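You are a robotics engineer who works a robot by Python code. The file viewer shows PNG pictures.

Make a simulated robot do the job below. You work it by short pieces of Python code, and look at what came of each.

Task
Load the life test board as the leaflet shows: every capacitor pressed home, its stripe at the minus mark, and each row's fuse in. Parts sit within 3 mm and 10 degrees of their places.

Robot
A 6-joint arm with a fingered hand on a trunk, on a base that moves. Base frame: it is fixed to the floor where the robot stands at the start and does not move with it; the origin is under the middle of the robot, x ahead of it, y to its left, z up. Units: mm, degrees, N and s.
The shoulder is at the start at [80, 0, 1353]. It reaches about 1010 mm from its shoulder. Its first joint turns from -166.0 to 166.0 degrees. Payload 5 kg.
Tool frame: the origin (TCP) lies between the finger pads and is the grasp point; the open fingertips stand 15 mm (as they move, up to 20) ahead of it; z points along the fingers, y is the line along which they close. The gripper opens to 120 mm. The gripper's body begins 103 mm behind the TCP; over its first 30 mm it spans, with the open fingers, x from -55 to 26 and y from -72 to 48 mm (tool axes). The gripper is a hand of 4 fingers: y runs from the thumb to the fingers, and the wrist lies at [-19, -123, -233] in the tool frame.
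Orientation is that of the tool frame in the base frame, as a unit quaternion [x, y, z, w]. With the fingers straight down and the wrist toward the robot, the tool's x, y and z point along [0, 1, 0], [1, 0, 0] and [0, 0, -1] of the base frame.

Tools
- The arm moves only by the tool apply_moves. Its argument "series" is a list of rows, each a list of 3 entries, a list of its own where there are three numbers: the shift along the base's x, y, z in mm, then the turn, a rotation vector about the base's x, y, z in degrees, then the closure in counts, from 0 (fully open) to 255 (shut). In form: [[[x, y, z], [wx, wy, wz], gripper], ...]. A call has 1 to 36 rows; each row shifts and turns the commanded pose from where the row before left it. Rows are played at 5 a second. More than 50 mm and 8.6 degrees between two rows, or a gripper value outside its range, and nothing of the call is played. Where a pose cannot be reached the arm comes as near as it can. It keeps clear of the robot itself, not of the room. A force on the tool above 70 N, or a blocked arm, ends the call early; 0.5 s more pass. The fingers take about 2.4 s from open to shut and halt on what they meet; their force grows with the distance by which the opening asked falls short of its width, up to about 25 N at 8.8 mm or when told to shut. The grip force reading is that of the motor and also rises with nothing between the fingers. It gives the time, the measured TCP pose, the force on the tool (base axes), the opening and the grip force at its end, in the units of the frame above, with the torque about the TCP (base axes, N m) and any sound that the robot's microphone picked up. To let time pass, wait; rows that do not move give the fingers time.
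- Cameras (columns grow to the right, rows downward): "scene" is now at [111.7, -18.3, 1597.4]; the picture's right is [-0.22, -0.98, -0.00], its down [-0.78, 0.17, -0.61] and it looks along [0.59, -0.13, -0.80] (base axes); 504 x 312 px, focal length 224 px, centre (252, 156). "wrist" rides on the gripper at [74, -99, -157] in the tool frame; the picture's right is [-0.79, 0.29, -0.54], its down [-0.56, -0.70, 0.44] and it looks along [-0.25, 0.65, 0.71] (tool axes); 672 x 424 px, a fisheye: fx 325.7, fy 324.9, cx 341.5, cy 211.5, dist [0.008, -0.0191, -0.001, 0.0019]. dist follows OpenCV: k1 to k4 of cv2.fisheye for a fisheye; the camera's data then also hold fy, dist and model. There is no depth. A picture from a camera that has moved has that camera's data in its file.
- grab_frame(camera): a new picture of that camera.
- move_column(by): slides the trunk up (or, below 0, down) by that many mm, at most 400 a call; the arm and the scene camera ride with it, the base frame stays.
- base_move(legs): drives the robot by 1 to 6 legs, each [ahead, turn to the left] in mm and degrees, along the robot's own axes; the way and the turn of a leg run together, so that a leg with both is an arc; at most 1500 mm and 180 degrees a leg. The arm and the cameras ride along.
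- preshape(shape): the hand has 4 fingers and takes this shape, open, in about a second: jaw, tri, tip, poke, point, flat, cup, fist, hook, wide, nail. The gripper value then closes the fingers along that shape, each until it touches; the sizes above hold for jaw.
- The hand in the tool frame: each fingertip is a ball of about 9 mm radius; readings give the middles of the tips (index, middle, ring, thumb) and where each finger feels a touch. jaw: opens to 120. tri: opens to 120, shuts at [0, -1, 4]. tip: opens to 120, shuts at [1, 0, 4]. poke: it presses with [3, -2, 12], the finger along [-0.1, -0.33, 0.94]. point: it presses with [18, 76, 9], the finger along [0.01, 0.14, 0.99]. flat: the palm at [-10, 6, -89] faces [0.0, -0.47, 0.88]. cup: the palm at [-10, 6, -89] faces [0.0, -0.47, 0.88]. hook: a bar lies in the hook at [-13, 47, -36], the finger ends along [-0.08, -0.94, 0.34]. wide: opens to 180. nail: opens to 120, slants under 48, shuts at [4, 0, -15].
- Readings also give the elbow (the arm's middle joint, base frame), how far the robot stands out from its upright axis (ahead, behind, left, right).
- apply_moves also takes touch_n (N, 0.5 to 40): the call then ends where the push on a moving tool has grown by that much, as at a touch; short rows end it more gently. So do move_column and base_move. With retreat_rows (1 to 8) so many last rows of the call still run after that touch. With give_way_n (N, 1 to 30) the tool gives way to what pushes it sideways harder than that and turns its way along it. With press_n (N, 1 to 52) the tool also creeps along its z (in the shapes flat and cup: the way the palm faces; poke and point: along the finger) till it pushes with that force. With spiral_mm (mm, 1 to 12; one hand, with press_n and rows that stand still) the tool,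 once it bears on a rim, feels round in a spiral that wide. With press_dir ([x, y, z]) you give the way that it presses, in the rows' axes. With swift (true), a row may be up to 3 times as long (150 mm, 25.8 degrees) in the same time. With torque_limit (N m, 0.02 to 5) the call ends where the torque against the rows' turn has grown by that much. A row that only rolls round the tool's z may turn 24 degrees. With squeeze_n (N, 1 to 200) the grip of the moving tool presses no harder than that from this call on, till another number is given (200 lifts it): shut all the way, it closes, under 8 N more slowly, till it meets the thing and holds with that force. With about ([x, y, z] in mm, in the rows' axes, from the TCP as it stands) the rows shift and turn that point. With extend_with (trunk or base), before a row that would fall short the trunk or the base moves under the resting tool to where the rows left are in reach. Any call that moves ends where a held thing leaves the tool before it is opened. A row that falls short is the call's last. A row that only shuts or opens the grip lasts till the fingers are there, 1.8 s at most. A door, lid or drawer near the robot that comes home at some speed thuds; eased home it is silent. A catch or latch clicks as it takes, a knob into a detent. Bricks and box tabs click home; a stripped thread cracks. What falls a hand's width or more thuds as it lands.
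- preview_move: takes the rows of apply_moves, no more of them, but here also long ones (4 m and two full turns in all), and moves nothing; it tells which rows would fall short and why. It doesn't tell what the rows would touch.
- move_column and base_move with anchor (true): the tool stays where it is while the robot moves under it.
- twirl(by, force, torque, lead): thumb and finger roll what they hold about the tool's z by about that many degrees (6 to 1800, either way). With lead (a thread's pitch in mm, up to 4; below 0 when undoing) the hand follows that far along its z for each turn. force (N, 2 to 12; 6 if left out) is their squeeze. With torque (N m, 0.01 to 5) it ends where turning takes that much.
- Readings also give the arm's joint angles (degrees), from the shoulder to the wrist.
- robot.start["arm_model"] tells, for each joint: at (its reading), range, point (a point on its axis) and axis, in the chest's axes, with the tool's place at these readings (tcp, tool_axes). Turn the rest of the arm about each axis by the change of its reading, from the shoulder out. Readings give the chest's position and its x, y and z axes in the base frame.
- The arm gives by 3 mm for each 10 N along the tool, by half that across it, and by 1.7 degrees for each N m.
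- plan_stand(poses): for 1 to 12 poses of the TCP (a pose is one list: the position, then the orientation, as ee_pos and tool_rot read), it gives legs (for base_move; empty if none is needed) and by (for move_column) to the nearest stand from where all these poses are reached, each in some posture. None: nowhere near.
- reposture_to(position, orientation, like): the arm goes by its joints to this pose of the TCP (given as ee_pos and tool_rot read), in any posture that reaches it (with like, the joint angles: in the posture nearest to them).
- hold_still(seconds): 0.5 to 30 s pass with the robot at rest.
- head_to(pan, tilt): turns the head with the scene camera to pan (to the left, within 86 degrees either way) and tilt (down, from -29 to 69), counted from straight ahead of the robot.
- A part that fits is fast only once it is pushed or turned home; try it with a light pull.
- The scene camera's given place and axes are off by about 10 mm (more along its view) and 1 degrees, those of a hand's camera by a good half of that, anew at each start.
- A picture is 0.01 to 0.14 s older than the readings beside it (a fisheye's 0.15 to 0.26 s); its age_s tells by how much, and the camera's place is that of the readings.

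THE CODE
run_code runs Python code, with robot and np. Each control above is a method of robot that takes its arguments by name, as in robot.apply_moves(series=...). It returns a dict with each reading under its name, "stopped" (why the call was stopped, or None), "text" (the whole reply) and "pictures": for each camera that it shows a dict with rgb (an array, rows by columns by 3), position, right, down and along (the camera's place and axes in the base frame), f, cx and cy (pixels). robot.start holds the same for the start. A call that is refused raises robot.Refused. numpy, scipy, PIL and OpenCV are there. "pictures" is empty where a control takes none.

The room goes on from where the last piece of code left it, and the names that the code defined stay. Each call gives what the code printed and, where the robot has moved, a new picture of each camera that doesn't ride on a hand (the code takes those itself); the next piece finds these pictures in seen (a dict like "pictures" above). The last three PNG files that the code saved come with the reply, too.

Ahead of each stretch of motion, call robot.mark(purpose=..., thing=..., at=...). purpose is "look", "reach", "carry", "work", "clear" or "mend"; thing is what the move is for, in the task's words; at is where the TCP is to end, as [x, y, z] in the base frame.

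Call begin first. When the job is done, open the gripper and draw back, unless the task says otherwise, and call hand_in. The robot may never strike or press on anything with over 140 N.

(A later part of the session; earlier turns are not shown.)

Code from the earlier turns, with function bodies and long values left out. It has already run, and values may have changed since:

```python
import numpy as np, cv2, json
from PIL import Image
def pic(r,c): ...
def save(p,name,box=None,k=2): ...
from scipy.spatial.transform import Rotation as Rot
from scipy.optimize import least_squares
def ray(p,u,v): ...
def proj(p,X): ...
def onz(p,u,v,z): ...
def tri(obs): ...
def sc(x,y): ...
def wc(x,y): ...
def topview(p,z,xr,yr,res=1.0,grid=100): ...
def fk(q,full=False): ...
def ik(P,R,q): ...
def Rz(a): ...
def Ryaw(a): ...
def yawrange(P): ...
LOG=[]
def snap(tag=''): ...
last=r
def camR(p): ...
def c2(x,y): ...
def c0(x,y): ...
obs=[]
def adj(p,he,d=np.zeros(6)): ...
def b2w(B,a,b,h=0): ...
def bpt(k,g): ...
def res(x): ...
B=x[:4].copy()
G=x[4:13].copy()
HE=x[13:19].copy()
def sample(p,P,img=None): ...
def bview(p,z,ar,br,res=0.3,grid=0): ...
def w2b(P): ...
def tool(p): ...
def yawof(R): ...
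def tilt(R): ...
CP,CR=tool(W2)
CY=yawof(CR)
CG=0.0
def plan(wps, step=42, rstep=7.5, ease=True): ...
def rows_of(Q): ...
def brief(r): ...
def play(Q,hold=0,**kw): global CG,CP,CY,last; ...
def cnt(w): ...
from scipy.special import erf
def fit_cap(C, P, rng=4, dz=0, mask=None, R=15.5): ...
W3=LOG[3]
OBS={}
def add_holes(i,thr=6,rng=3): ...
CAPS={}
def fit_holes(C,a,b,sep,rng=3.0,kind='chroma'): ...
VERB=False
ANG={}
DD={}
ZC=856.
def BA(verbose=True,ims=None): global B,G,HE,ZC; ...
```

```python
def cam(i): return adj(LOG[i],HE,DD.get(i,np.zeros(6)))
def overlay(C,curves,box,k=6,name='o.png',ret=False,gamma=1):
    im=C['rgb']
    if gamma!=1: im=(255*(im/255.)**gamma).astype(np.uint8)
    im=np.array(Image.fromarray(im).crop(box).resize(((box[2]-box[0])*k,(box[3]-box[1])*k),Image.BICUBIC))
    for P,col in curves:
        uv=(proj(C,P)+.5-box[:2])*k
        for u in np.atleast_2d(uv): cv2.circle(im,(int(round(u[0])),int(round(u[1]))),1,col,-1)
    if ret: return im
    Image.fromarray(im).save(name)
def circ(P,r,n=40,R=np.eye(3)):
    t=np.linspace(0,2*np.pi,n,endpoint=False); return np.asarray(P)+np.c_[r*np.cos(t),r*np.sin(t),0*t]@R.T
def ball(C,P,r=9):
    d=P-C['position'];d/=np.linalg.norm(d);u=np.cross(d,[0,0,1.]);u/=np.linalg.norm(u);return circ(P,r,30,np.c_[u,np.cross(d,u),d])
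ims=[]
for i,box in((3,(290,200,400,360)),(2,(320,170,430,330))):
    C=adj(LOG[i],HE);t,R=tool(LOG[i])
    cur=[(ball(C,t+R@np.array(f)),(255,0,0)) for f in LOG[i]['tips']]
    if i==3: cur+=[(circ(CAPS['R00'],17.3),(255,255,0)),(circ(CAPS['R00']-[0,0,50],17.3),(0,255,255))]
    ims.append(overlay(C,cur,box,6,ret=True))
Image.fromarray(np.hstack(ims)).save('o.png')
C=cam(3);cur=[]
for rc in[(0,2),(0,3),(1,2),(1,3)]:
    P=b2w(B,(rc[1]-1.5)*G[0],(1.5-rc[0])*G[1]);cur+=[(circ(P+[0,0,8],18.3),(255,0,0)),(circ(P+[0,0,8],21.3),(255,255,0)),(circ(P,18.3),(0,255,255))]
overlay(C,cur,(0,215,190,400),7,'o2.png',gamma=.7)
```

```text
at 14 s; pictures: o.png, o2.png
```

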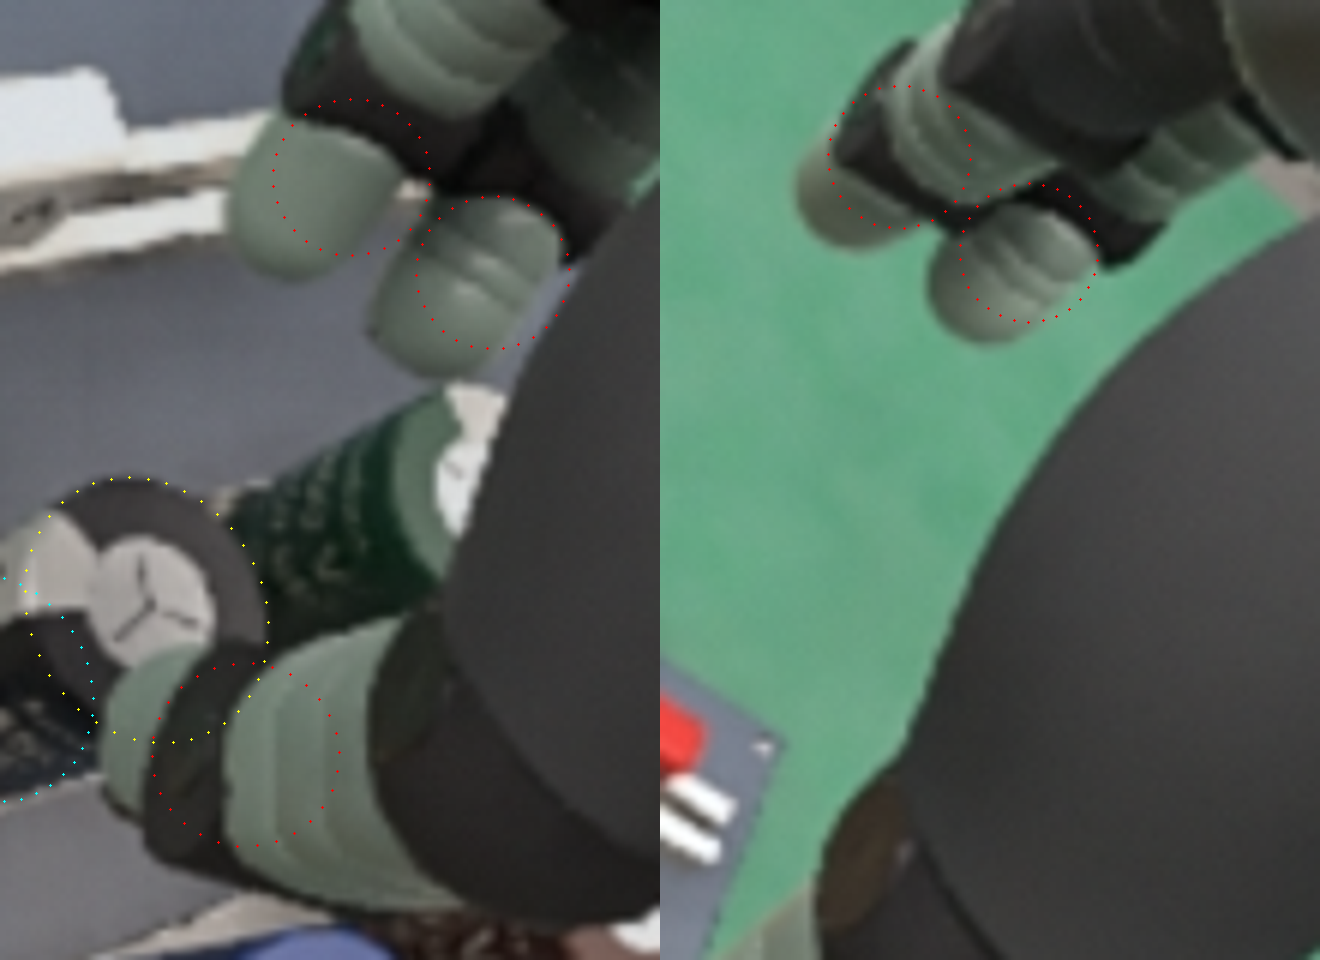

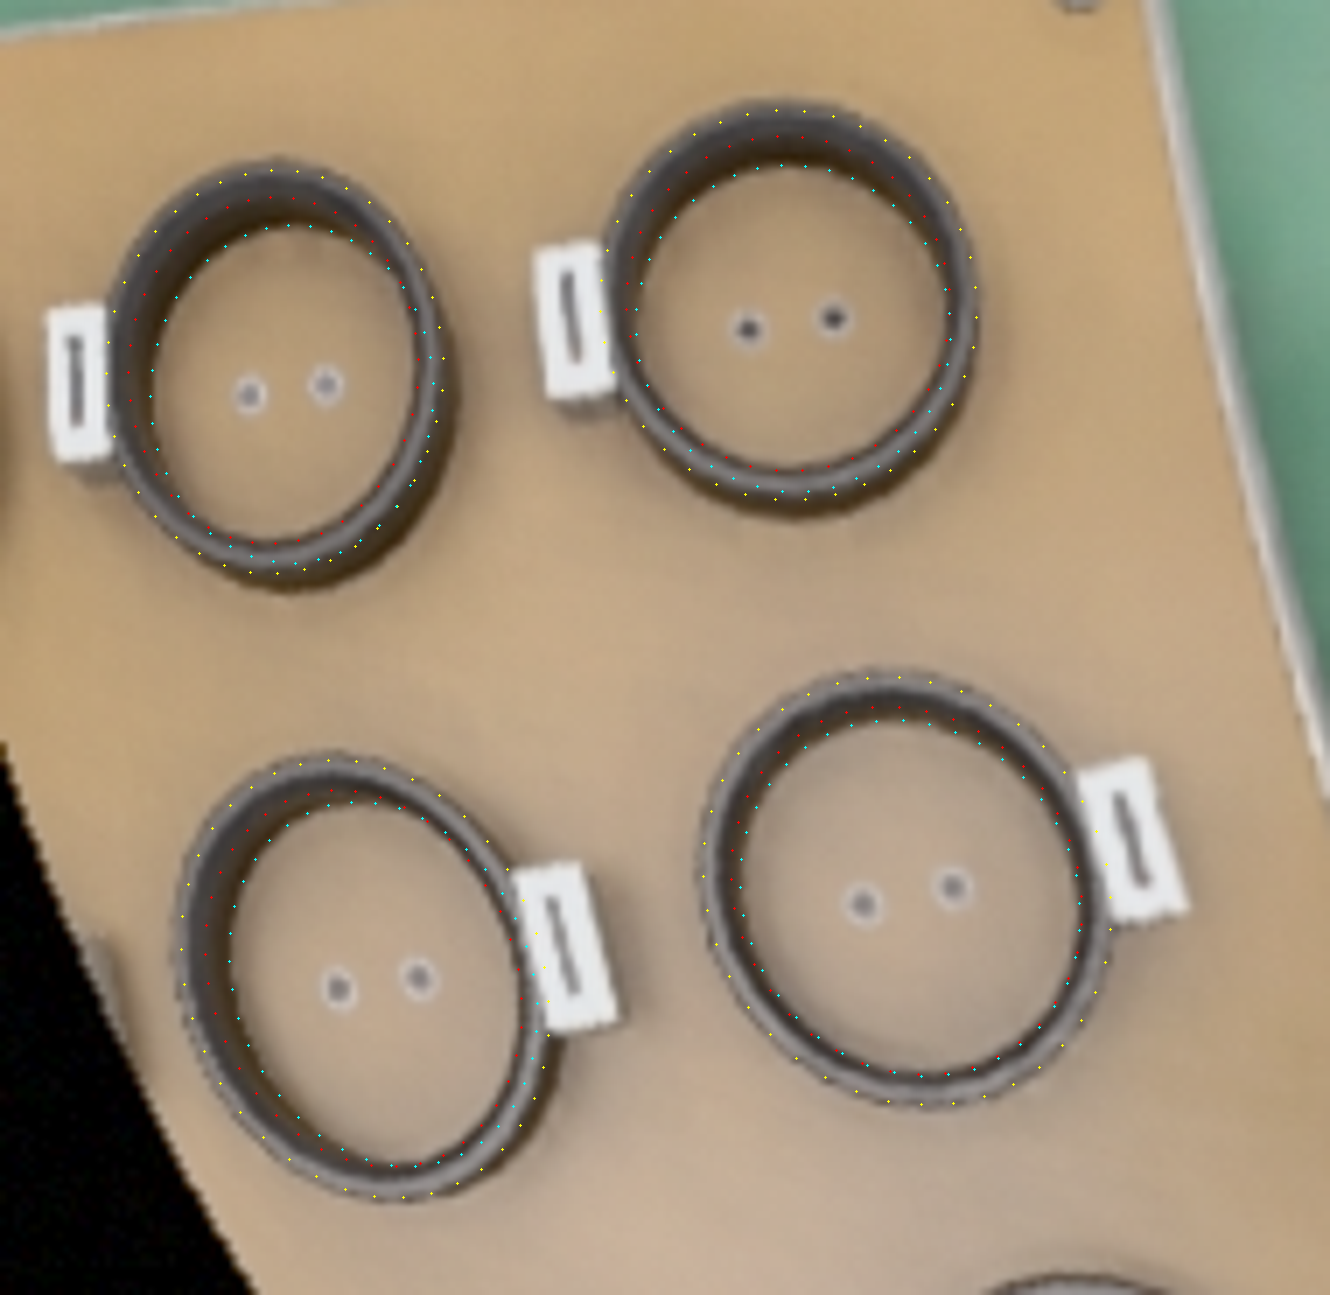

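```python
TIPOBS=[(3,0,(290+296/6-.5,200+214/6-.5)),(3,1,(290+438/6-.5,200+310/6-.5)),(2,0,(320+196/6-.5,170+190/6-.5)),(2,1,(320+330/6-.5,170+283/6-.5))]
EXTRA=[]
def BA(verbose=True,ims=None):
    global B,G,HE,ZC
    ims=ims or sorted({i for i,k in OBS}); names=sorted({k[1] for i,k in OBS if k[0]=='c' and i in ims})
    by={i:[(k,uv) for (j,k),uv in OBS.items() if j==i] for i in ims}
    n0=20;n1=n0+2*len(names)
    def one(x,n,i):
        Bx=x[:4];g=x[4:13];he=x[13:19]
        d=x[n1+6*n:n1+6*n+6];C=adj(LOG[i],he,d)
        P=np.zeros((len(by[i]),3)); ib=[m for m,(k,uv) in enumerate(by[i]) if k[0]!='c']
        if ib: P[ib]=b2w(Bx,*np.array([bpt(by[i][m][0],g) for m in ib]).T)
        for m,(k,uv) in enumerate(by[i]):
            if k[0]=='c': j=n0+2*names.index(k[1]); P[m]=(x[j],x[j+1],x[19])
        sg=np.array([.15 if k[0]=='h' else .35 for k,uv in by[i]])
        return np.r_[((proj(C,P)-np.array([uv for k,uv in by[i]]))/sg[:,None]).ravel(),d/([1.5,1.5,1,.15,.15,.2] if i==0 else [.4,.4,.4,.08,.08,.08])]
    def pri(x):
        g=x[4:13];he=x[13:19];out=[he/[5,5,6,.6,.6,.6],[(g[2]-10)/.1,(g[4]-18.8)/.1]]
        for i,f,uv in TIPOBS:
            t,R=tool(LOG[i]); out.append((proj(adj(LOG[i],he),t+R@(np.array(LOG[i]['tips'][f])+[0,0,1]))-uv)/1.5)
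        for f in EXTRA: out.append(np.atleast_1d(f(x)))
        return np.concatenate(out)
    def res(x): return np.concatenate([one(x,n,i) for n,i in enumerate(ims)]+[pri(x)])
    def jac(x):
        bl=[one(x,n,i) for n,i in enumerate(ims)]+[pri(x)]; o=np.r_[0,np.cumsum([len(b) for b in bl])]
        J=np.zeros((o[-1],len(x))); e=1e-4
        for n,i in enumerate(ims):
            cols=list(range(20))+list(range(n1+6*n,n1+6*n+6))+[n0+2*names.index(k[1])+z for k,uv in by[i] if k[0]=='c' for z in(0,1)]
            for c in cols:
                y=x.copy();y[c]+=e;J[o[n]:o[n+1],c]=(one(y,n,i)-bl[n])/e
        for c in range(20):
            y=x.copy();y[c]+=e;J[o[-2]:,c]=(pri(y)-bl[-1])/e
        return J
    x0=np.r_[B,G,HE,ZC,np.ravel([CAPS[n][:2] for n in names]),np.ravel([DD.get(i,np.zeros(6)) for i in ims])]
    s=least_squares(res,x0,jac=jac,loss='soft_l1',f_scale=2,x_scale='jac',max_nfev=15);x=s.x;sd=np.sqrt(np.diag(np.linalg.pinv(s.jac.T@s.jac)))
    B=x[:4].copy();G=x[4:13].copy();HE=x[13:19].copy();ZC=x[19]
    for n,nm in enumerate(names): CAPS[nm]=np.r_[x[n0+2*n:n0+2*n+2],ZC]
    for nm in CAPS: CAPS[nm][2]=ZC
    for n,i in enumerate(ims): DD[i]=x[n1+6*n:n1+6*n+6].copy()
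    if verbose:
        print('B',B,sd[:4]);print('G',G);print('HE',HE,sd[13:19]);print('ZC',round(ZC,2),round(sd[19],2),'rms',round(s.fun.std(),2),'tips',pri(x)[8:])
        for i in ims[-4:]: print(' d',i,DD[i],len(by[i]))
BA()
print(CAPS['R00'],ANG[(2,'R00')],ANG[(3,'R00')])
C=cam(3);cur=[]
for nm in ['R00','R10','R22','R21']:
    cur+=[(circ(CAPS[nm],17.5),(255,255,0)),(circ(CAPS[nm]-[0,0,50],17.5),(255,0,0))]
overlay(C,cur,(240,250,480,424),5,'o2.png',gamma=.7)
```

```text
B [ 754.52 -214.13  824.3    12.83] [1.65 1.14 1.35 0.28]
G [  61.47   61.48   10.   -153.55   18.8  -221.06  131.49  128.56 -128.84]
HE [  1.32  -0.12 -11.83   0.54   0.12   0.28] [0.87 0.95 1.75 0.17 0.16 0.2 ]
ZC 862.91 1.35 rms 0.41 tips [ 0.92 -0.28  0.47 -0.72 -0.2   0.43 -0.91  0.34]
 d 0 [ 2.18 -0.62 -0.88 -0.05 -0.09 -0.11] 22
 d 1 [-0.21  0.22 -0.03  0.02  0.04  0.03] 25
 d 2 [ 0.06 -0.3   0.24 -0.   -0.03  0.01] 28
 d 3 [ 0.02  0.12 -0.07  0.01  0.02 -0.03] 9
[ 828.58 -431.41  862.91] 65.08918820948766 65.69957530801557
at 14 s; pictures: o2.png
```

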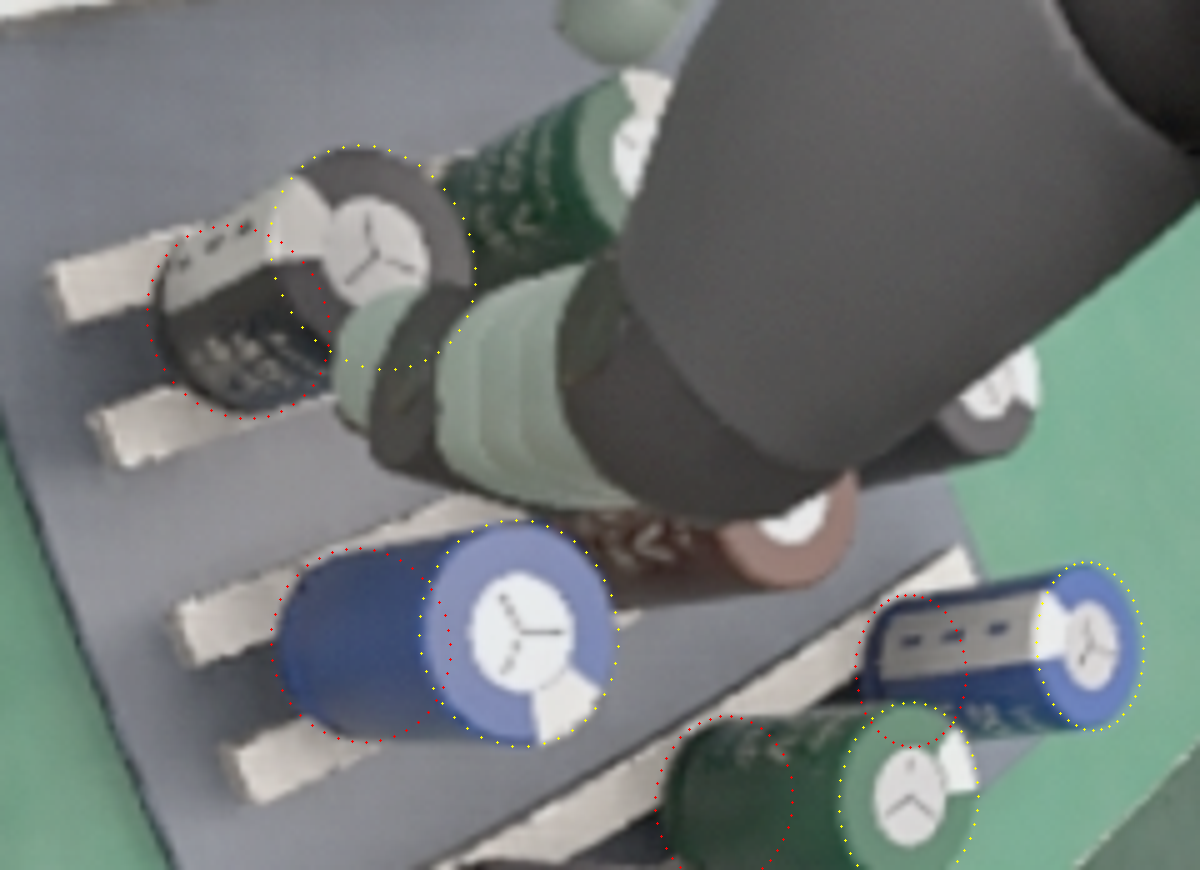

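```python
def sync(p=None):
    global CP,CY
    t,R=tool(p or LOG[-1]); CP=t.copy(); y=yawof(R); CY=y+360*round((CY-y)/360)
def ydir(y): return np.array([np.cos(np.radians(y)),np.sin(np.radians(y)),0])
sync()
P=CAPS['R00']-0.7*ydir(-32); P[2]=ZC-8
Q=plan([([P[0],P[1],885],-32,cnt(44)),(P,-32,cnt(44))],step=20)
r=play(Q,hold=1)
W=snap('at grasp'); print(r['fingertips']); t,R=tool(W); print(CP,t,yawof(R),tilt(R))
C=adj(W,HE)
overlay(C,[(ball(C,t+R@np.array(f)),(255,0,0)) for f in W['tips']]+[(circ(CAPS['R00'],17.5),(255,255,0)),(circ(CAPS['R00']-[0,0,50],17.5),(0,255,255))],(230,190,450,390),5,'o.png',gamma=.7)
```

```text
t 14.9 ee [827.6, -431.9, 856.1] F [0.1, 0.1, 1.1] T [0.01, -0.04, -0.01] w 43.2 gf 0.1 stop None
[[11.0, 30.8, 5.1], [-10.8, 31.0, 5.2], [-33.8, -8.0, -65.6], [0.7, -30.7, 2.9]]
[ 827.98 -431.03  854.91] [ 826.02 -429.82  855.67] -31.959175792644622 [-0.03 -0.02]
at 15 s; pictures: scene, o.png
```

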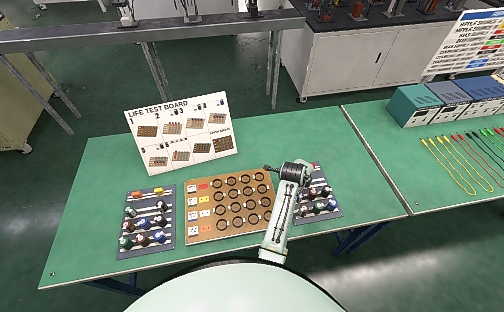

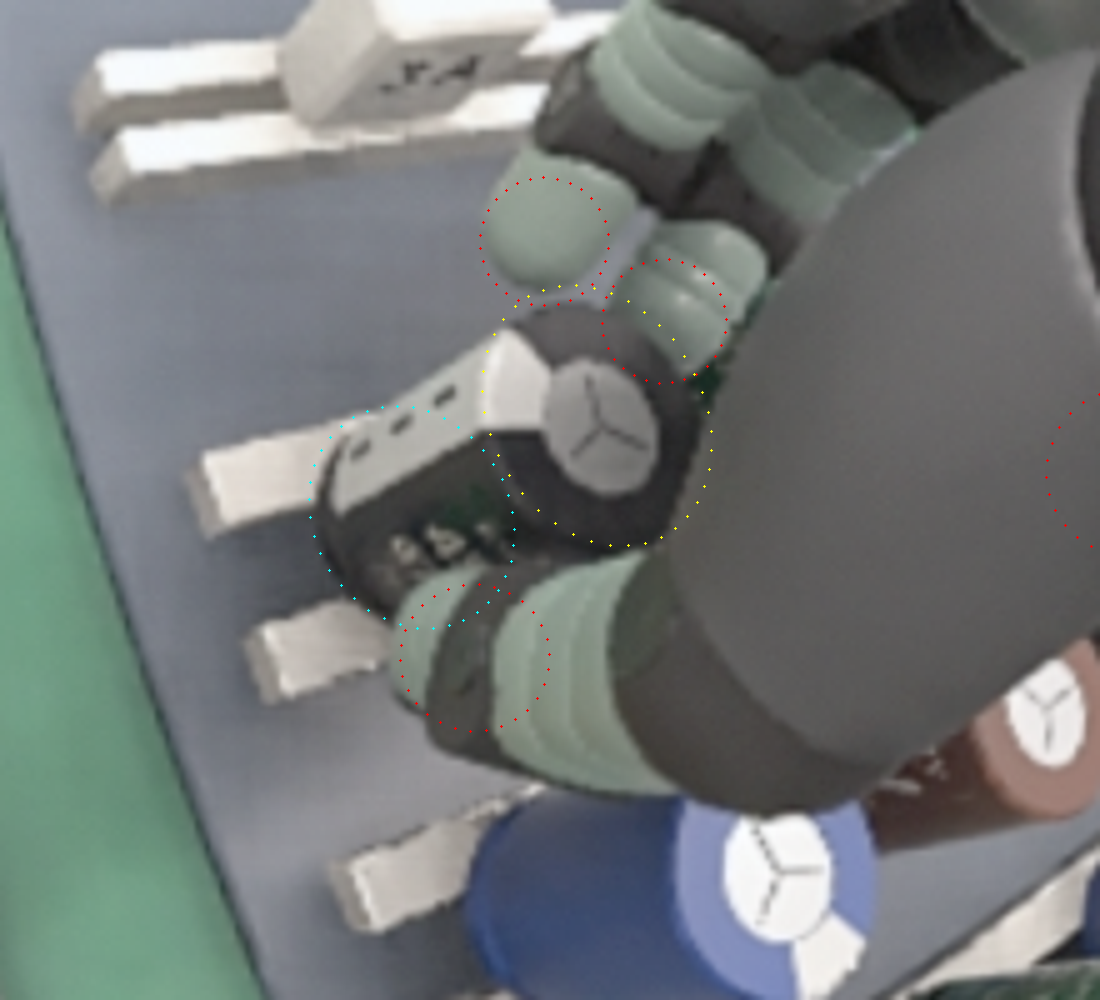

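```python
def snap(tag=''):
    p=dict(robot.grab_frame(camera='wrist')['pictures']['wrist'])
    p['ee']=np.array(last['ee_pos']); p['rot']=np.array(last['tool_rot']); p['tag']=tag; p['tips']=last.get('fingertips')
    p['cmd']=CP.copy(); p['cy_']=CY; p['i']=len(LOG)
    LOG.append(p); return p
def grip(g,n=1,**kw):
    global CG,last
    r=robot.apply_moves(series=[[[0,0,0],[0,0,0],int(round(g))]]*n,**kw); CG=g; last=r; brief(r); return r
r=grip(255)
print(r['text'])
W=snap('closed'); t,R=tool(W); print(CP,t,yawof(R),tilt(R))
C=adj(W,HE)
overlay(C,[(ball(C,t+R@np.array(f)),(255,0,0)) for f in W['tips']]+[(circ(CAPS['R00'],17.5),(255,255,0)),(circ(CAPS['R00']-[0,0,50],17.5),(0,255,255))],(230,190,450,390),5,'o.png',gamma=.7)
```

```text
t 16.4 ee [827.8, -432.0, 856.3] F [0.4, -1.1, -0.1] T [0.05, -0.01, -0.01] w 24.6 gf 19.8 stop None
   > mean force: [0.06, 0.05, 0.05]
   > touch: [[7.1, 13.6, 4.5], [-8.3, 14.7, 4.4], -, [-0.3, -17.8, 2.7]]
time: 16.4
ee_pos: [827.8, -432.0, 856.3]
tool_rot: [0.875, 0.484, 0.0, 0.001]
ft_force: [0.4, -1.1, -0.1]
mean force: [0.06, 0.05, 0.05]
wrist_torque: [0.05, -0.01, -0.01]
gripper_width: 24.6
grasp_force: 19.8
shape: tri
fingertips: [[12.0, 20.5, 4.5], [-10.5, 21.0, 5.8], [-32.4, -7.8, -71.0], [0.1, -25.3, 3.4]]
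touch: [[7.1, 13.6, 4.5], [-8.3, 14.7, 4.4], -, [-0.3, -17.8, 2.7]]
joint angles: [30.4, 8.6, 0.0, 97.0, -10.3, -69.9, 16.5]
elbow: [386.4, -289.3, 1037.3]
joints allow a turn about the tool's z of: [140.0, -150.0]
trunk travel left (down, up): [-712.0, 128.0]
robot x, y, heading: [215.1, -281.9, 14.8]
stands out: [610.0, 296.0, 338.0, 366.0]
chest position: [214.2, -283.5, 1432.6]
chest axes: [[0.9682, 0.2501, 0.0], [-0.2501, 0.9682, 0.0001], [0.0, -0.0001, 1.0]]
head pan, tilt: [-12.6, 52.7]
[ 827.98 -431.03  854.91] [ 826.19 -429.94  855.81] -31.962531814418995 [-0.04 -0.05]
at 16 s; pictures: scene, o.png
```

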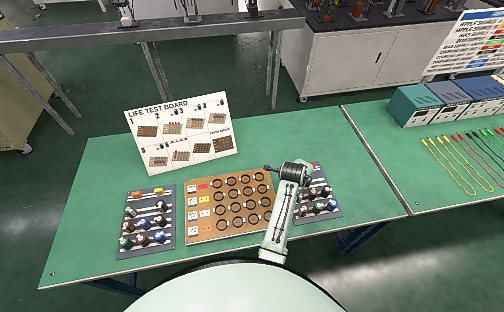

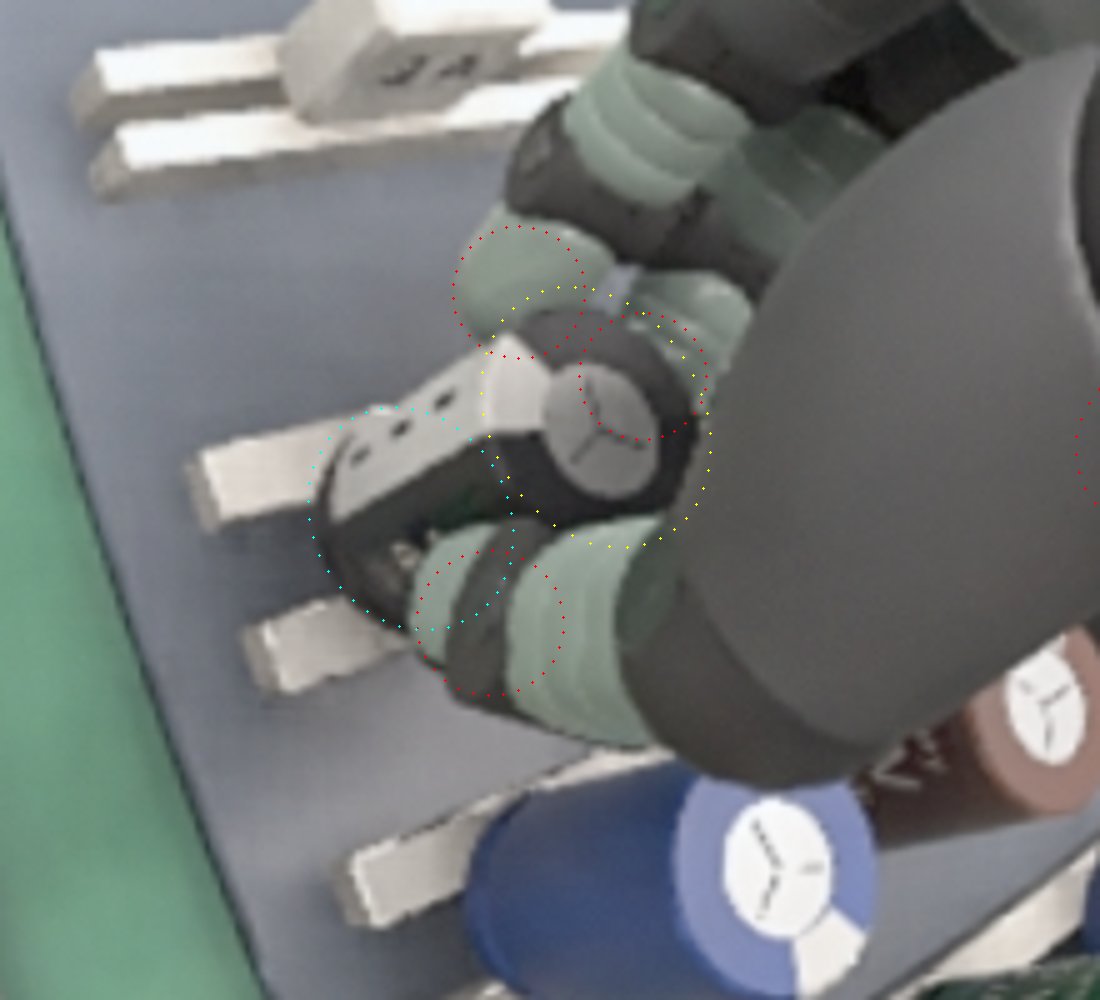

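```python
def sock(r,c,h=0): return b2w(B,(c-1.5)*G[0],(1.5-r)*G[1],h)
def tgt_ang(r): return B[3]+(90 if r in(0,2) else -90)
yp=-32+tgt_ang(0)-65.4
S=sock(0,3)+1.2*ydir(yp); S[2]=888
Q=plan([(CP+[0,0,22],CY,255),(CP+(S-CP)*[.15,.15,0]+[0,0,47],CY+4,255),(S+(CP-S)*[.12,.12,0]+[0,0,12],yp-3,255),(S,yp,255)],step=30)
robot.mark(purpose='carry',thing='black capacitor',at=[float(S[0]),float(S[1]),867])
r=play(Q,hold=1)
W=snap('hover s03'); t,R=tool(W); print(CP,t,yawof(R),tilt(R),r['fingertips'])
save(W,'w.png')
C=adj(W,HE)
overlay(C,[(circ(sock(0,3,11),21.5),(255,255,0)),(circ(sock(0,3),18.3),(0,255,255))],(230,200,400,370),6,'o.png',gamma=.7)
```

```text
t 18.5 ee [868.7, -282.9, 890.4] F [0.3, 0.2, -0.2] T [-0.03, 0.0, 0.05] w 23.1 gf 24.8 stop None
   > touch: [[8.0, 14.2, 4.8], [-9.2, 15.0, 4.7], -, [-0.5, -17.2, 3.5]]
[ 866.11 -283.43  888.  ] [ 867.74 -282.64  890.41] 5.450937850358321 [-0.29  0.06] [[12.5, 19.1, 5.3], [-13.0, 21.3, 5.4], [-34.5, -4.9, -77.4], [0.8, -23.9, 3.1]]
at 18 s; pictures: scene, w.png, o.png
```

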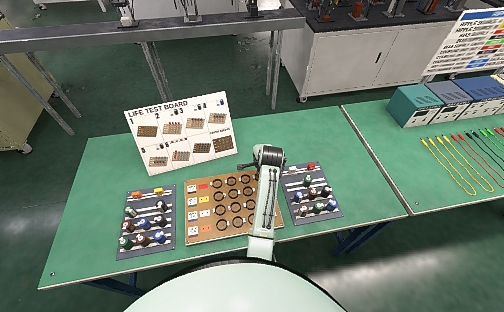

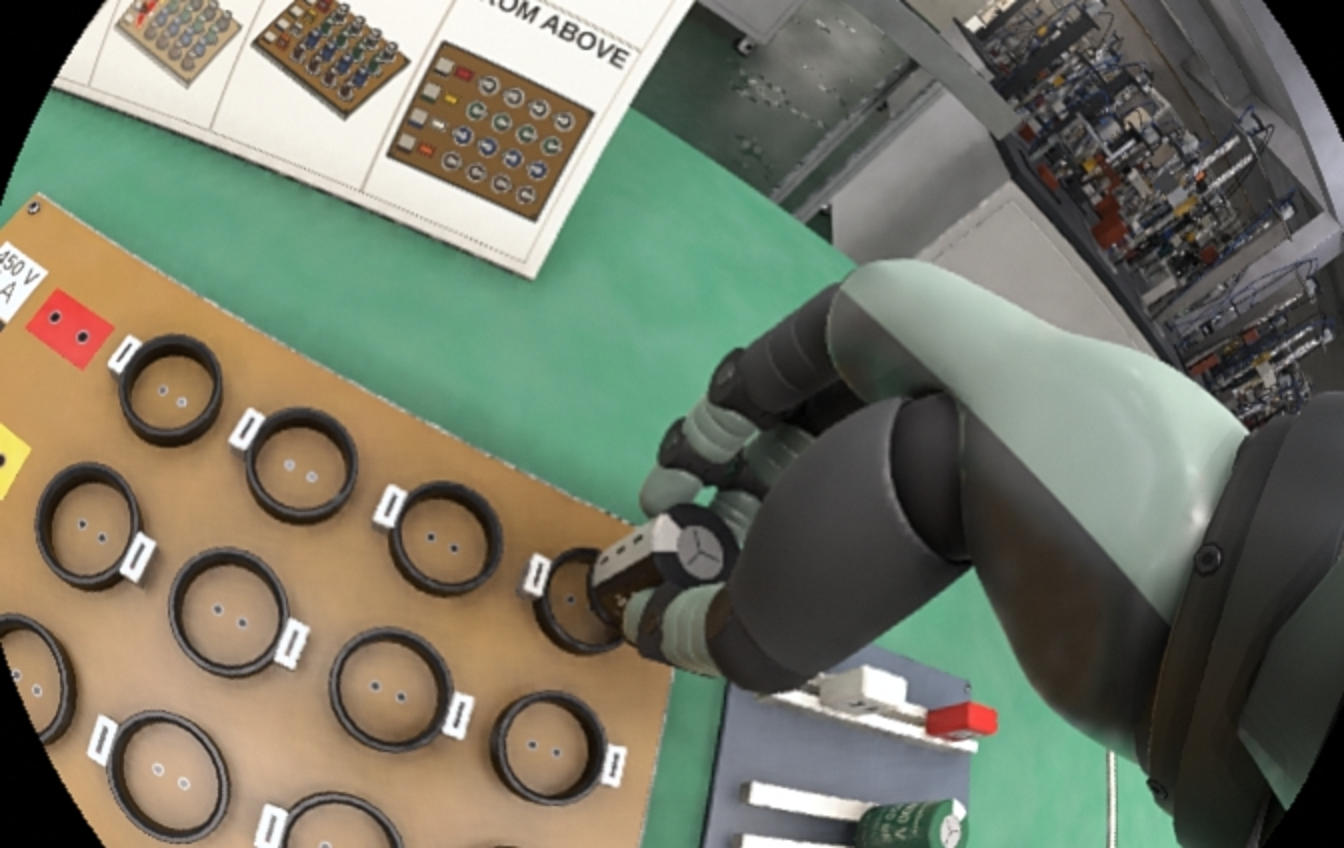

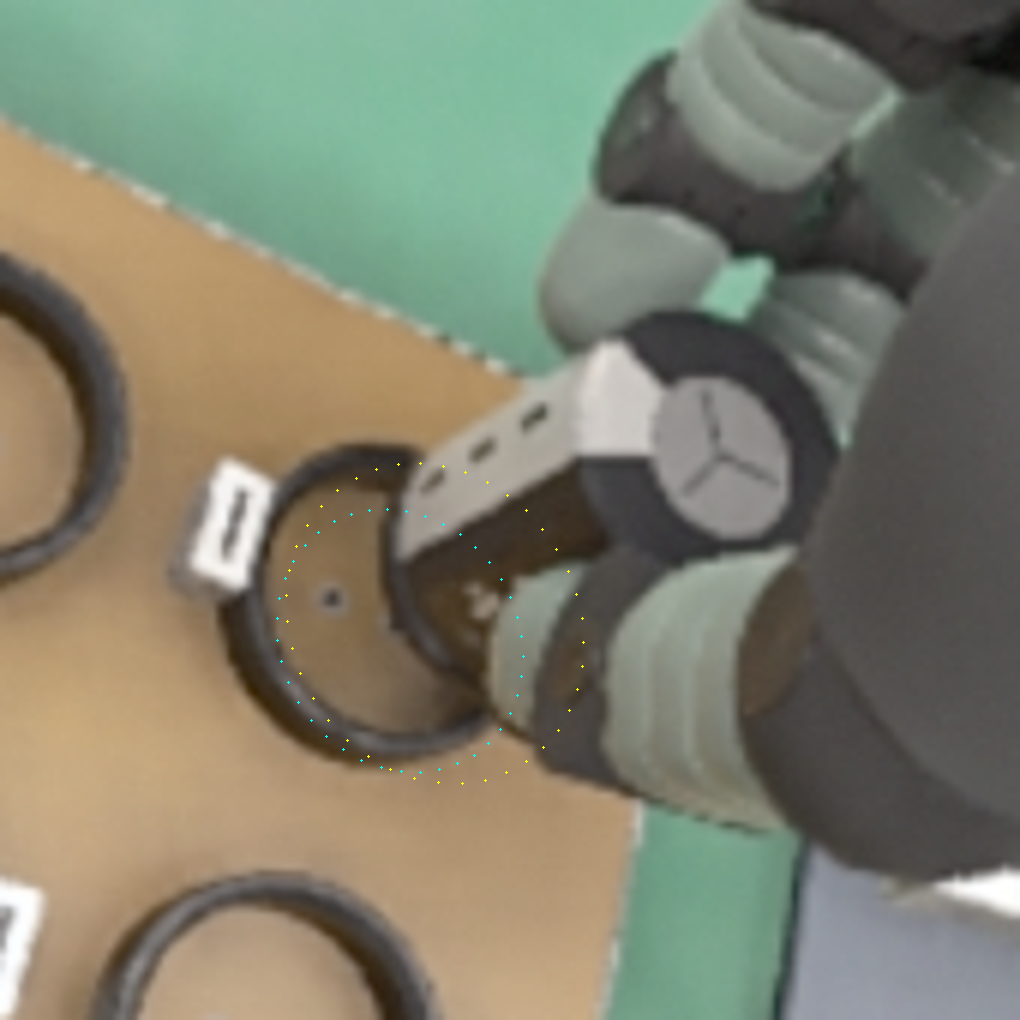

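```python
import inspect
PRI=np.array([.9,.9,.9,.08,.08,.08])
def BA(verbose=True,ims=None):
    global B,G,HE,ZC
    ims=ims or sorted({i for i,k in OBS}); names=sorted({k[1] for i,k in OBS if k[0]=='c' and i in ims})
    by={i:[(k,uv) for (j,k),uv in OBS.items() if j==i] for i in ims}
    n0=20;n1=n0+2*len(names)
    def one(x,n,i):
        Bx=x[:4];g=x[4:13];he=x[13:19]
        d=x[n1+6*n:n1+6*n+6];C=adj(LOG[i],he,d)
        P=np.zeros((len(by[i]),3)); ib=[m for m,(k,uv) in enumerate(by[i]) if k[0]!='c']
        if ib: P[ib]=b2w(Bx,*np.array([bpt(by[i][m][0],g) for m in ib]).T)
        for m,(k,uv) in enumerate(by[i]):
            if k[0]=='c': j=n0+2*names.index(k[1]); P[m]=(x[j],x[j+1],x[19])
        sg=np.array([.12 if k[0]=='h' else .3 for k,uv in by[i]])
        return np.r_[((proj(C,P)-np.array([uv for k,uv in by[i]]))/sg[:,None]).ravel(),(d-dmean(LOG[i]))/([2,2,1,.15,.15,.3] if i==0 else PRI)]
    def pri(x):
        g=x[4:13];he=x[13:19];out=[he/[5,5,8,.6,.6,.6],[(g[2]-10)/.1,(g[4]-18.8)/.1]]
        for i,f,uv in TIPOBS:
            t,R=tool(LOG[i]); out.append((proj(adj(LOG[i],he),t+R@(np.array(LOG[i]['tips'][f])+[0,0,1]))-uv)/1.5)
        for f in EXTRA: out.append(np.atleast_1d(f(x)))
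        return np.concatenate(out)
    def res(x): return np.concatenate([one(x,n,i) for n,i in enumerate(ims)]+[pri(x)])
    def jac(x):
        bl=[one(x,n,i) for n,i in enumerate(ims)]+[pri(x)]; o=np.r_[0,np.cumsum([len(b) for b in bl])]
        J=np.zeros((o[-1],len(x))); e=1e-4
        for n,i in enumerate(ims):
            cols=list(range(20))+list(range(n1+6*n,n1+6*n+6))+[n0+2*names.index(k[1])+z for k,uv in by[i] if k[0]=='c' for z in(0,1)]
            for c in cols:
                y=x.copy();y[c]+=e;J[o[n]:o[n+1],c]=(one(y,n,i)-bl[n])/e
        for c in range(20):
            y=x.copy();y[c]+=e;J[o[-2]:,c]=(pri(y)-bl[-1])/e
        return J
    x0=np.r_[B,G,HE,ZC,np.ravel([CAPS[n][:2] for n in names]),np.ravel([DD.get(i,np.zeros(6)) for i in ims])]
    s=least_squares(res,x0,jac=jac,loss='soft_l1',f_scale=2,x_scale='jac',max_nfev=25);x=s.x;sd=np.sqrt(np.diag(np.linalg.pinv(s.jac.T@s.jac)))
    B=x[:4].copy();G=x[4:13].copy();HE=x[13:19].copy();ZC=x[19]
    for n,nm in enumerate(names): CAPS[nm]=np.r_[x[n0+2*n:n0+2*n+2],ZC]
    for nm in CAPS: CAPS[nm][2]=ZC
    for n,i in enumerate(ims): DD[i]=x[n1+6*n:n1+6*n+6].copy()
    if verbose:
        print('B',B,sd[:4]);print('G',G);print('HE',HE,sd[13:19]);print('ZC',round(ZC,2),round(sd[19],2),'rms',round(s.fun.std(),2))
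        for i in ims[-4:]: print(' d',i,DD[i],len(by[i]))
def dmean(p): return np.r_[(p['ee']-tool(p)[0])/2,0,0,0]
def add_holes(i,thr=8,rng=3,skip=()):
    C=cam(i); n=0; out=[]
    for r_ in range(4):
        for c_ in [0,1,2,3,'f']:
            if (r_,c_) in skip or (r_,c_) in FILLED: continue
            a=G[3] if c_=='f' else (c_-1.5)*G[0]; b=(1.5-r_)*G[1]
            o=fit_holes(C,a,b,G[4] if c_=='f' else 10,rng=rng,kind='lum' if c_=='f' else 'chroma')
            if o is None or o[1]<thr or (c_!='f' and o[2]<25): continue
            out.append((r_,c_,o[0],o[0]-[a,b],o[1]))
    if not out: return 0
    med=np.median([o[3] for o in out],0)
    for r_,c_,p,d,snr in out:
        if np.linalg.norm(d-med)<1.5: OBS[(i,('h',r_,c_,0))]=proj(C,b2w(B,*p)); n+=1
    print('holes',i,n,'of',len(out),med); return n
FILLED=set()
add_holes(4,rng=5); add_holes(6,rng=6,skip=[(0,3)])
for nm in ['R00','R10']:
    C=cam(4);o=fit_cap(C,CAPS[nm]);print(nm,o)
    if o[2]>.8: OBS[(4,('c',nm))]=proj(C,o[0])
BA()
def truetool(p):
    t,R=tool(p); d=DD.get(p['i'] if 'i' in p else -1,np.zeros(6)); Rd=Rot.from_rotvec(np.radians(d[3:])).as_matrix()
    return np.array(p['position'])+d[:3]+Rd@(t-p['position']),Rd@R
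for i,p in enumerate(LOG): p['i']=i
for i in (3,4,6): print(i,truetool(LOG[i])[0],LOG[i]['ee'])
print(CAPS['R00'])
```

```text
holes 4 4 of 4 [ 0.37 -1.83]
holes 6 3 of 9 [-2.77  0.37]
R00 (array([ 826.61, -431.25,  862.91]), np.float64(63.902435794116144), np.float64(0.7945129312021342), np.float64(1.0))
R10 (array([ 766.13, -444.24,  862.91]), np.float64(203.97452274780923), np.float64(0.7776312143788111), np.float64(1.0))
B [ 752.18 -211.26  823.94   12.94] [1.6  1.18 1.71 0.25]
G [  62.06   62.12   10.   -155.05   18.8  -223.21  132.81  129.89 -130.15]
HE [  1.01  -0.1  -16.51   0.59   0.13   0.23] [0.8  0.88 2.07 0.15 0.13 0.18]
ZC 863.1 1.74 rms 0.77
 d 2 [ 0.12 -0.33  1.08  0.02 -0.04  0.05] 28
 d 3 [-0.01 -0.46 -1.03 -0.01  0.02  0.  ] 9
 d 4 [ 1.31 -0.33 -0.36  0.02 -0.01  0.05] 4
 d 6 [ 0.09 -1.56  3.07  0.    0.04 -0.67] 3
3 [ 832.32 -429.38  905.15] [ 832.2 -429.6  907.3]
4 [ 827.46 -430.06  855.28] [ 827.6 -431.9  856.1]
6 [ 866.96 -285.43  893.41] [ 868.7 -282.9  890.4]
[ 827.31 -430.55  863.1 ]
at 18 s; pictures: none, as the robot has not moved
```

```python
def add_holes(i,thr=8,rng=3,skip=(),tol=1.5,show=False):
    C=cam(i); n=0; out=[]
    for r_ in range(4):
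        for c_ in [0,1,2,3,'f']:
            if (r_,c_) in skip or (r_,c_) in FILLED: continue
            a=G[3] if c_=='f' else (c_-1.5)*G[0]; b=(1.5-r_)*G[1]
            o=fit_holes(C,a,b,G[4] if c_=='f' else 10,rng=rng,kind='lum' if c_=='f' else 'chroma')
            if o is None or o[1]<thr or (c_!='f' and o[2]<25): continue
            out.append((r_,c_,o[0],o[0]-[a,b],o[1]))
            if show: print(out[-1])
    if not out: return 0
    med=np.median([o[3] for o in out],0)
    for r_,c_,p,d,snr in out:
        if np.linalg.norm(d-med)<tol: OBS[(i,('h',r_,c_,0))]=proj(C,b2w(B,*p)); n+=1
    print('holes',i,n,'of',len(out),med); return n
add_holes(6,rng=4,skip=[(0,3)],show=True,tol=3)
BA()
for i in (3,4,6):
    C=cam(i); print(i,[(k[1:3],np.round(proj(C,CAPS[k[1]] if k[0]=='c' else b2w(B,*bpt(k,G)))-uv,2).tolist()) for (j,k),uv in OBS.items() if j==i])
```

```text
(0, 0, array([-93.12,  93.08]), array([-0.03, -0.1 ]), np.float64(34.77297429440016))
(0, 1, array([-31.2 ,  93.19]), array([-0.17,  0.01]), np.float64(39.330258265795656))
(0, 2, array([30.8 , 93.31]), array([-0.23,  0.13]), np.float64(35.452361625425716))
(0, 'f', array([-155.12,   92.92]), array([-0.07, -0.26]), np.float64(30.580534876518296))
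(1, 0, array([-92.98,  31.01]), array([ 0.11, -0.05]), np.float64(23.137701499968557))
(1, 1, array([-31. ,  31.1]), array([0.03, 0.04]), np.float64(26.624857758985552))
(1, 2, array([30.98, 31.22]), array([-0.05,  0.16]), np.float64(30.305658119247205))
(1, 3, array([92.96, 31.32]), array([-0.13,  0.26]), np.float64(28.24842093625693))
(2, 1, array([-30.82, -31.04]), array([0.21, 0.02]), np.float64(22.08812558443631))
holes 6 9 of 9 [-0.05  0.02]
B [ 752.36 -211.2   823.83   12.93] [1.59 1.17 1.7  0.24]
G [  62.05   62.14   10.   -155.05   18.8  -223.21  132.83  129.94 -130.18]
HE [  0.77  -0.1  -16.6    0.6    0.18   0.24] [0.77 0.87 2.06 0.15 0.13 0.18]
ZC 863.05 1.74 rms 0.82
 d 2 [ 0.08 -0.31  1.12  0.02 -0.03  0.05] 28
 d 3 [ 0.02 -0.49 -1.03 -0.01  0.01  0.  ] 9
 d 4 [ 1.37 -0.37 -0.35  0.02 -0.01  0.05] 4
 d 6 [ 0.05 -1.5   3.21 -0.01  0.02 -0.78] 9
3 [((0, 2), [-0.04, 0.02]), ((0, 3), [-0.02, -0.02]), ((1, 2), [0.05, -0.09]), ((1, 3), [0.02, 0.05]), ((1, 1), [-0.05, 0.17]), (('R00',), [-0.12, 0.11]), (('R10',), [0.04, 0.01]), (('R21',), [0.07, -0.05]), (('R22',), [-0.02, -0.03])]
4 [((0, 2), [-0.06, 0.0]), ((0, 3), [-0.06, 0.03]), ((1, 2), [0.04, -0.05]), ((1, 3), [0.05, -0.01])]
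6 [((0, 1), [0.07, 0.06]), ((1, 0), [-0.08, 0.01]), ((1, 1), [-0.01, 0.01]), ((0, 0), [-0.03, -0.0]), ((0, 2), [0.06, 0.06]), ((0, 'f'), [0.03, -0.03]), ((1, 2), [0.02, 0.02]), ((1, 3), [0.02, -0.02]), ((2, 1), [-0.07, -0.09])]
at 18 s; pictures: none, as the robot has not moved
```

```python
W=snap('hover s03 b'); print(W['age_s'],W['position'],LOG[6]['position'])
add_holes(W['i'],rng=5,skip=[(0,3)],tol=3)
for k in [k for k in OBS if k[0]==6]:
    if (7,k[1]) in OBS: print(k[1],OBS[(7,k[1])]-OBS[k])
```

```text
0.246 [ 762.3 -217.3 1046.9] [ 762.3 -217.3 1046.9]
holes 7 9 of 9 [-1.5  -0.51]
('h', 0, 1, 0) [-0.01  0.02]
('h', 1, 0, 0) [0.03 0.  ]
('h', 1, 1, 0) [-0.03 -0.03]
('h', 0, 0, 0) [ 0.02 -0.03]
('h', 0, 2, 0) [-0.02  0.  ]
('h', 0, 'f', 0) [-0. -0.]
('h', 1, 2, 0) [ 0.02 -0.  ]
('h', 1, 3, 0) [0.01 0.01]
('h', 2, 1, 0) [ 0.   -0.04]
at 18 s; pictures: none, as the robot has not moved
```

```python
r=robot.hold_still(seconds=0.5); last=r; brief(r)
W=snap('hover s03 c'); print(W['age_s'],W['position'],tool(W)[0],yawof(tool(W)[1]),tilt(tool(W)[1]))
add_holes(W['i'],rng=5,skip=[(0,3)],tol=3)
for k in [k for k in OBS if k[0]==6]:
    if (8,k[1]) in OBS: print(k[1],OBS[(8,k[1])]-OBS[k])
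for k in [k for k in OBS if k[0] in(6,7)]: del OBS[k]
BA()
```

```text
t 19.0 ee [868.5, -283.2, 890.6] F [-0.8, -0.5, -0.2] T [-0.02, -0.03, -0.03] w 23.1 gf 25.2 stop None
   > mean force: [-0.05, -0.13, -1.01]
   > touch: [[8.6, 14.3, 5.5], [-10.5, 14.7, 5.4], -, [-0.2, -16.9, 3.3]]
0.258 [ 762.  -217.8 1047.1] [ 867.55 -282.95  890.6 ] 5.337941355548054 [-0.14 -0.02]
holes 8 9 of 9 [0.28 0.12]
('h', 0, 1, 0) [3.74 0.36]
('h', 1, 0, 0) [ 1.64 -0.72]
('h', 1, 1, 0) [2.49 0.7 ]
('h', 0, 0, 0) [ 3.02 -0.88]
('h', 0, 2, 0) [4.34 1.47]
('h', 0, 'f', 0) [ 2.74 -1.88]
('h', 1, 2, 0) [3.45 2.07]
('h', 1, 3, 0) [4.22 2.88]
('h', 2, 1, 0) [1.09 1.36]
B [ 753.6  -212.47  824.43   12.76] [1.52 1.09 1.62 0.24]
G [  61.81   61.87   10.   -154.41   18.8  -222.29  132.27  129.38 -129.63]
HE [  0.78  -0.39 -14.76   0.52   0.2    0.32] [0.76 0.85 1.95 0.15 0.12 0.18]
ZC 863.42 1.67 rms 0.43
 d 2 [ 0.03 -0.55  1.08  0.02 -0.03  0.01] 28
 d 3 [-0.04 -0.58 -0.33 -0.01  0.01 -0.04] 9
 d 4 [ 1.31 -0.45  0.53  0.03 -0.01  0.01] 4
 d 8 [-0.04 -0.66  0.22 -0.02  0.01  0.01] 9
at 19 s; pictures: scene
```

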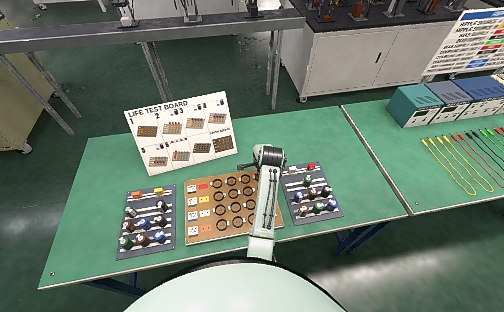

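```python
LOOSE={0:[2,2,1,.15,.15,.3],1:[1.5,1.5,2,.15,.15,.2],3:[1.5,1.5,3,.15,.15,.3],4:[1.2,1.2,2.5,.12,.12,.12]}
def BA(verbose=True,ims=None):
    global B,G,HE,ZC
    ims=ims or sorted({i for i,k in OBS}); names=sorted({k[1] for i,k in OBS if k[0]=='c' and i in ims})
    by={i:[(k,uv) for (j,k),uv in OBS.items() if j==i] for i in ims}
    n0=20;n1=n0+2*len(names)
    def one(x,n,i):
        Bx=x[:4];g=x[4:13];he=x[13:19]
        d=x[n1+6*n:n1+6*n+6];C=adj(LOG[i],he,d)
        P=np.zeros((len(by[i]),3)); ib=[m for m,(k,uv) in enumerate(by[i]) if k[0]!='c']
        if ib: P[ib]=b2w(Bx,*np.array([bpt(by[i][m][0],g) for m in ib]).T)
        for m,(k,uv) in enumerate(by[i]):
            if k[0]=='c': j=n0+2*names.index(k[1]); P[m]=(x[j],x[j+1],x[19])
        sg=np.array([.12 if k[0]=='h' else .3 for k,uv in by[i]])
        return np.r_[((proj(C,P)-np.array([uv for k,uv in by[i]]))/sg[:,None]).ravel(),(d-DM[i])/np.array(LOOSE.get(i,PRI))]
    def pri(x):
        g=x[4:13];he=x[13:19];out=[he/[5,5,8,.6,.6,.6],[(g[2]-10)/.1,(g[4]-18.8)/.1]]
        for i,f,uv in TIPOBS:
            t,R=tool(LOG[i]); out.append((proj(adj(LOG[i],he),t+R@(np.array(LOG[i]['tips'][f])+[0,0,1]))-uv)/1.5)
        for f in EXTRA: out.append(np.atleast_1d(f(x)))
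        return np.concatenate(out)
    DM={i:dmean(LOG[i]) for i in ims}
    def res(x): return np.concatenate([one(x,n,i) for n,i in enumerate(ims)]+[pri(x)])
    def jac(x):
        bl=[one(x,n,i) for n,i in enumerate(ims)]+[pri(x)]; o=np.r_[0,np.cumsum([len(b) for b in bl])]
        J=np.zeros((o[-1],len(x))); e=1e-4
        for n,i in enumerate(ims):
            cols=list(range(20))+list(range(n1+6*n,n1+6*n+6))+[n0+2*names.index(k[1])+z for k,uv in by[i] if k[0]=='c' for z in(0,1)]
            for c in cols:
                y=x.copy();y[c]+=e;J[o[n]:o[n+1],c]=(one(y,n,i)-bl[n])/e
        for c in range(20):
            y=x.copy();y[c]+=e;J[o[-2]:,c]=(pri(y)-bl[-1])/e
        return J
    x0=np.r_[B,G,HE,ZC,np.ravel([CAPS[n][:2] for n in names]),np.ravel([DD.get(i,np.zeros(6)) for i in ims])]
    s=least_squares(res,x0,jac=jac,loss='soft_l1',f_scale=2,x_scale='jac',max_nfev=25);x=s.x;sd=np.sqrt(np.diag(np.linalg.pinv(s.jac.T@s.jac)))
    B=x[:4].copy();G=x[4:13].copy();HE=x[13:19].copy();ZC=x[19]
    for n,nm in enumerate(names): CAPS[nm]=np.r_[x[n0+2*n:n0+2*n+2],ZC]
    for nm in CAPS: CAPS[nm][2]=ZC
    for n,i in enumerate(ims): DD[i]=x[n1+6*n:n1+6*n+6].copy()
    if verbose:
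        print('B',B,sd[:4]);print('G',G);print('HE',HE,sd[13:19]);print('ZC',round(ZC,2),round(sd[19],2),'rms',round(s.fun.std(),2))
        for i in ims[-4:]: print(' d',i,DD[i],len(by[i]))
add_holes(5,rng=4); BA()
RC=17.3
def can_curves(C,T,Bt,RB=RC-.4):
    ax=(T-Bt)/np.linalg.norm(T-Bt); v=C['position']-T; v-=ax*(v@ax); dist=np.linalg.norm(v); u=v/dist; w=np.cross(ax,u)
    al=np.arccos(RC/dist); out=[]
    for s in(-1,1):
        n=u*np.cos(al)+s*w*np.sin(al); f=np.linspace(.08,.95,14)[:,None]
        out.append((T+(Bt-T)*f+RC*n,np.tile(n,(14,1))))
    t=np.linspace(-al,al,24)[:,None]*.97; n=u*np.cos(t)+w*np.sin(t); out.append((Bt+RB*n+ax*.6,n-ax*.5))
    t=np.linspace(al,2*np.pi-al,24)[:,None]; n=u*np.cos(t)+w*np.sin(t); out.append((T+RC*n,n+ax*.5))
    return out
def unwrap(C,T,Bt,k=3):
    pass
p=LOG[8];C=cam(8);t,R=truetool(p);print(t,truetool(LOG[5])[0],ZC)
zt=truetool(LOG[5])[0][2]-ZC
T0=t+R@np.array([0,-1.5,zt])
o=fit_cap(C,T0,rng=3,R=14);print(o,R.T@(o[0]-t),'target',tgt_ang(0))
T=o[0];Bt=T-[0,0,50]
cur=[(c[0],(255,0,0)) for c in can_curves(C,T,Bt)]+[(circ(T,9.4),(0,255,0)),(circ(sock(0,3,11),21.5),(255,255,0)),(circ(sock(0,3),18),(0,255,255))]
overlay(C,cur,(255,230,385,345),9,'o.png',gamma=.7)
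```

```text
holes 5 4 of 4 [-0.52 -0.52]
B [ 753.63 -212.62  824.19   12.74] [1.55 1.13 1.71 0.24]
G [  61.83   61.9    10.   -154.47   18.8  -222.38  132.32  129.42 -129.68]
HE [  0.85  -0.24 -14.71   0.53   0.21   0.33] [0.76 0.85 2.03 0.15 0.13 0.18]
ZC 863.14 1.78 rms 0.41
 d 3 [ 0.1  -0.65 -0.45 -0.01  0.03 -0.06] 9
 d 4 [ 1.38 -0.6   0.42  0.05 -0.01 -0.  ] 4
 d 5 [ 0.65 -0.6   0.02  0.02 -0.01  0.02] 4
 d 8 [-0.02 -0.67  0.13 -0.03  0.01 -0.01] 9
[ 867.49 -283.72  890.74] [ 826.91 -430.48  855.81] 863.1373757186296
(array([ 868.  , -284.31,  898.07]), np.float64(102.45903603845959), np.float64(0.7497153318037659), np.float64(1.0)) [-0.66  0.46 -7.33] target 102.73842700285881
at 19 s; pictures: o.png
```

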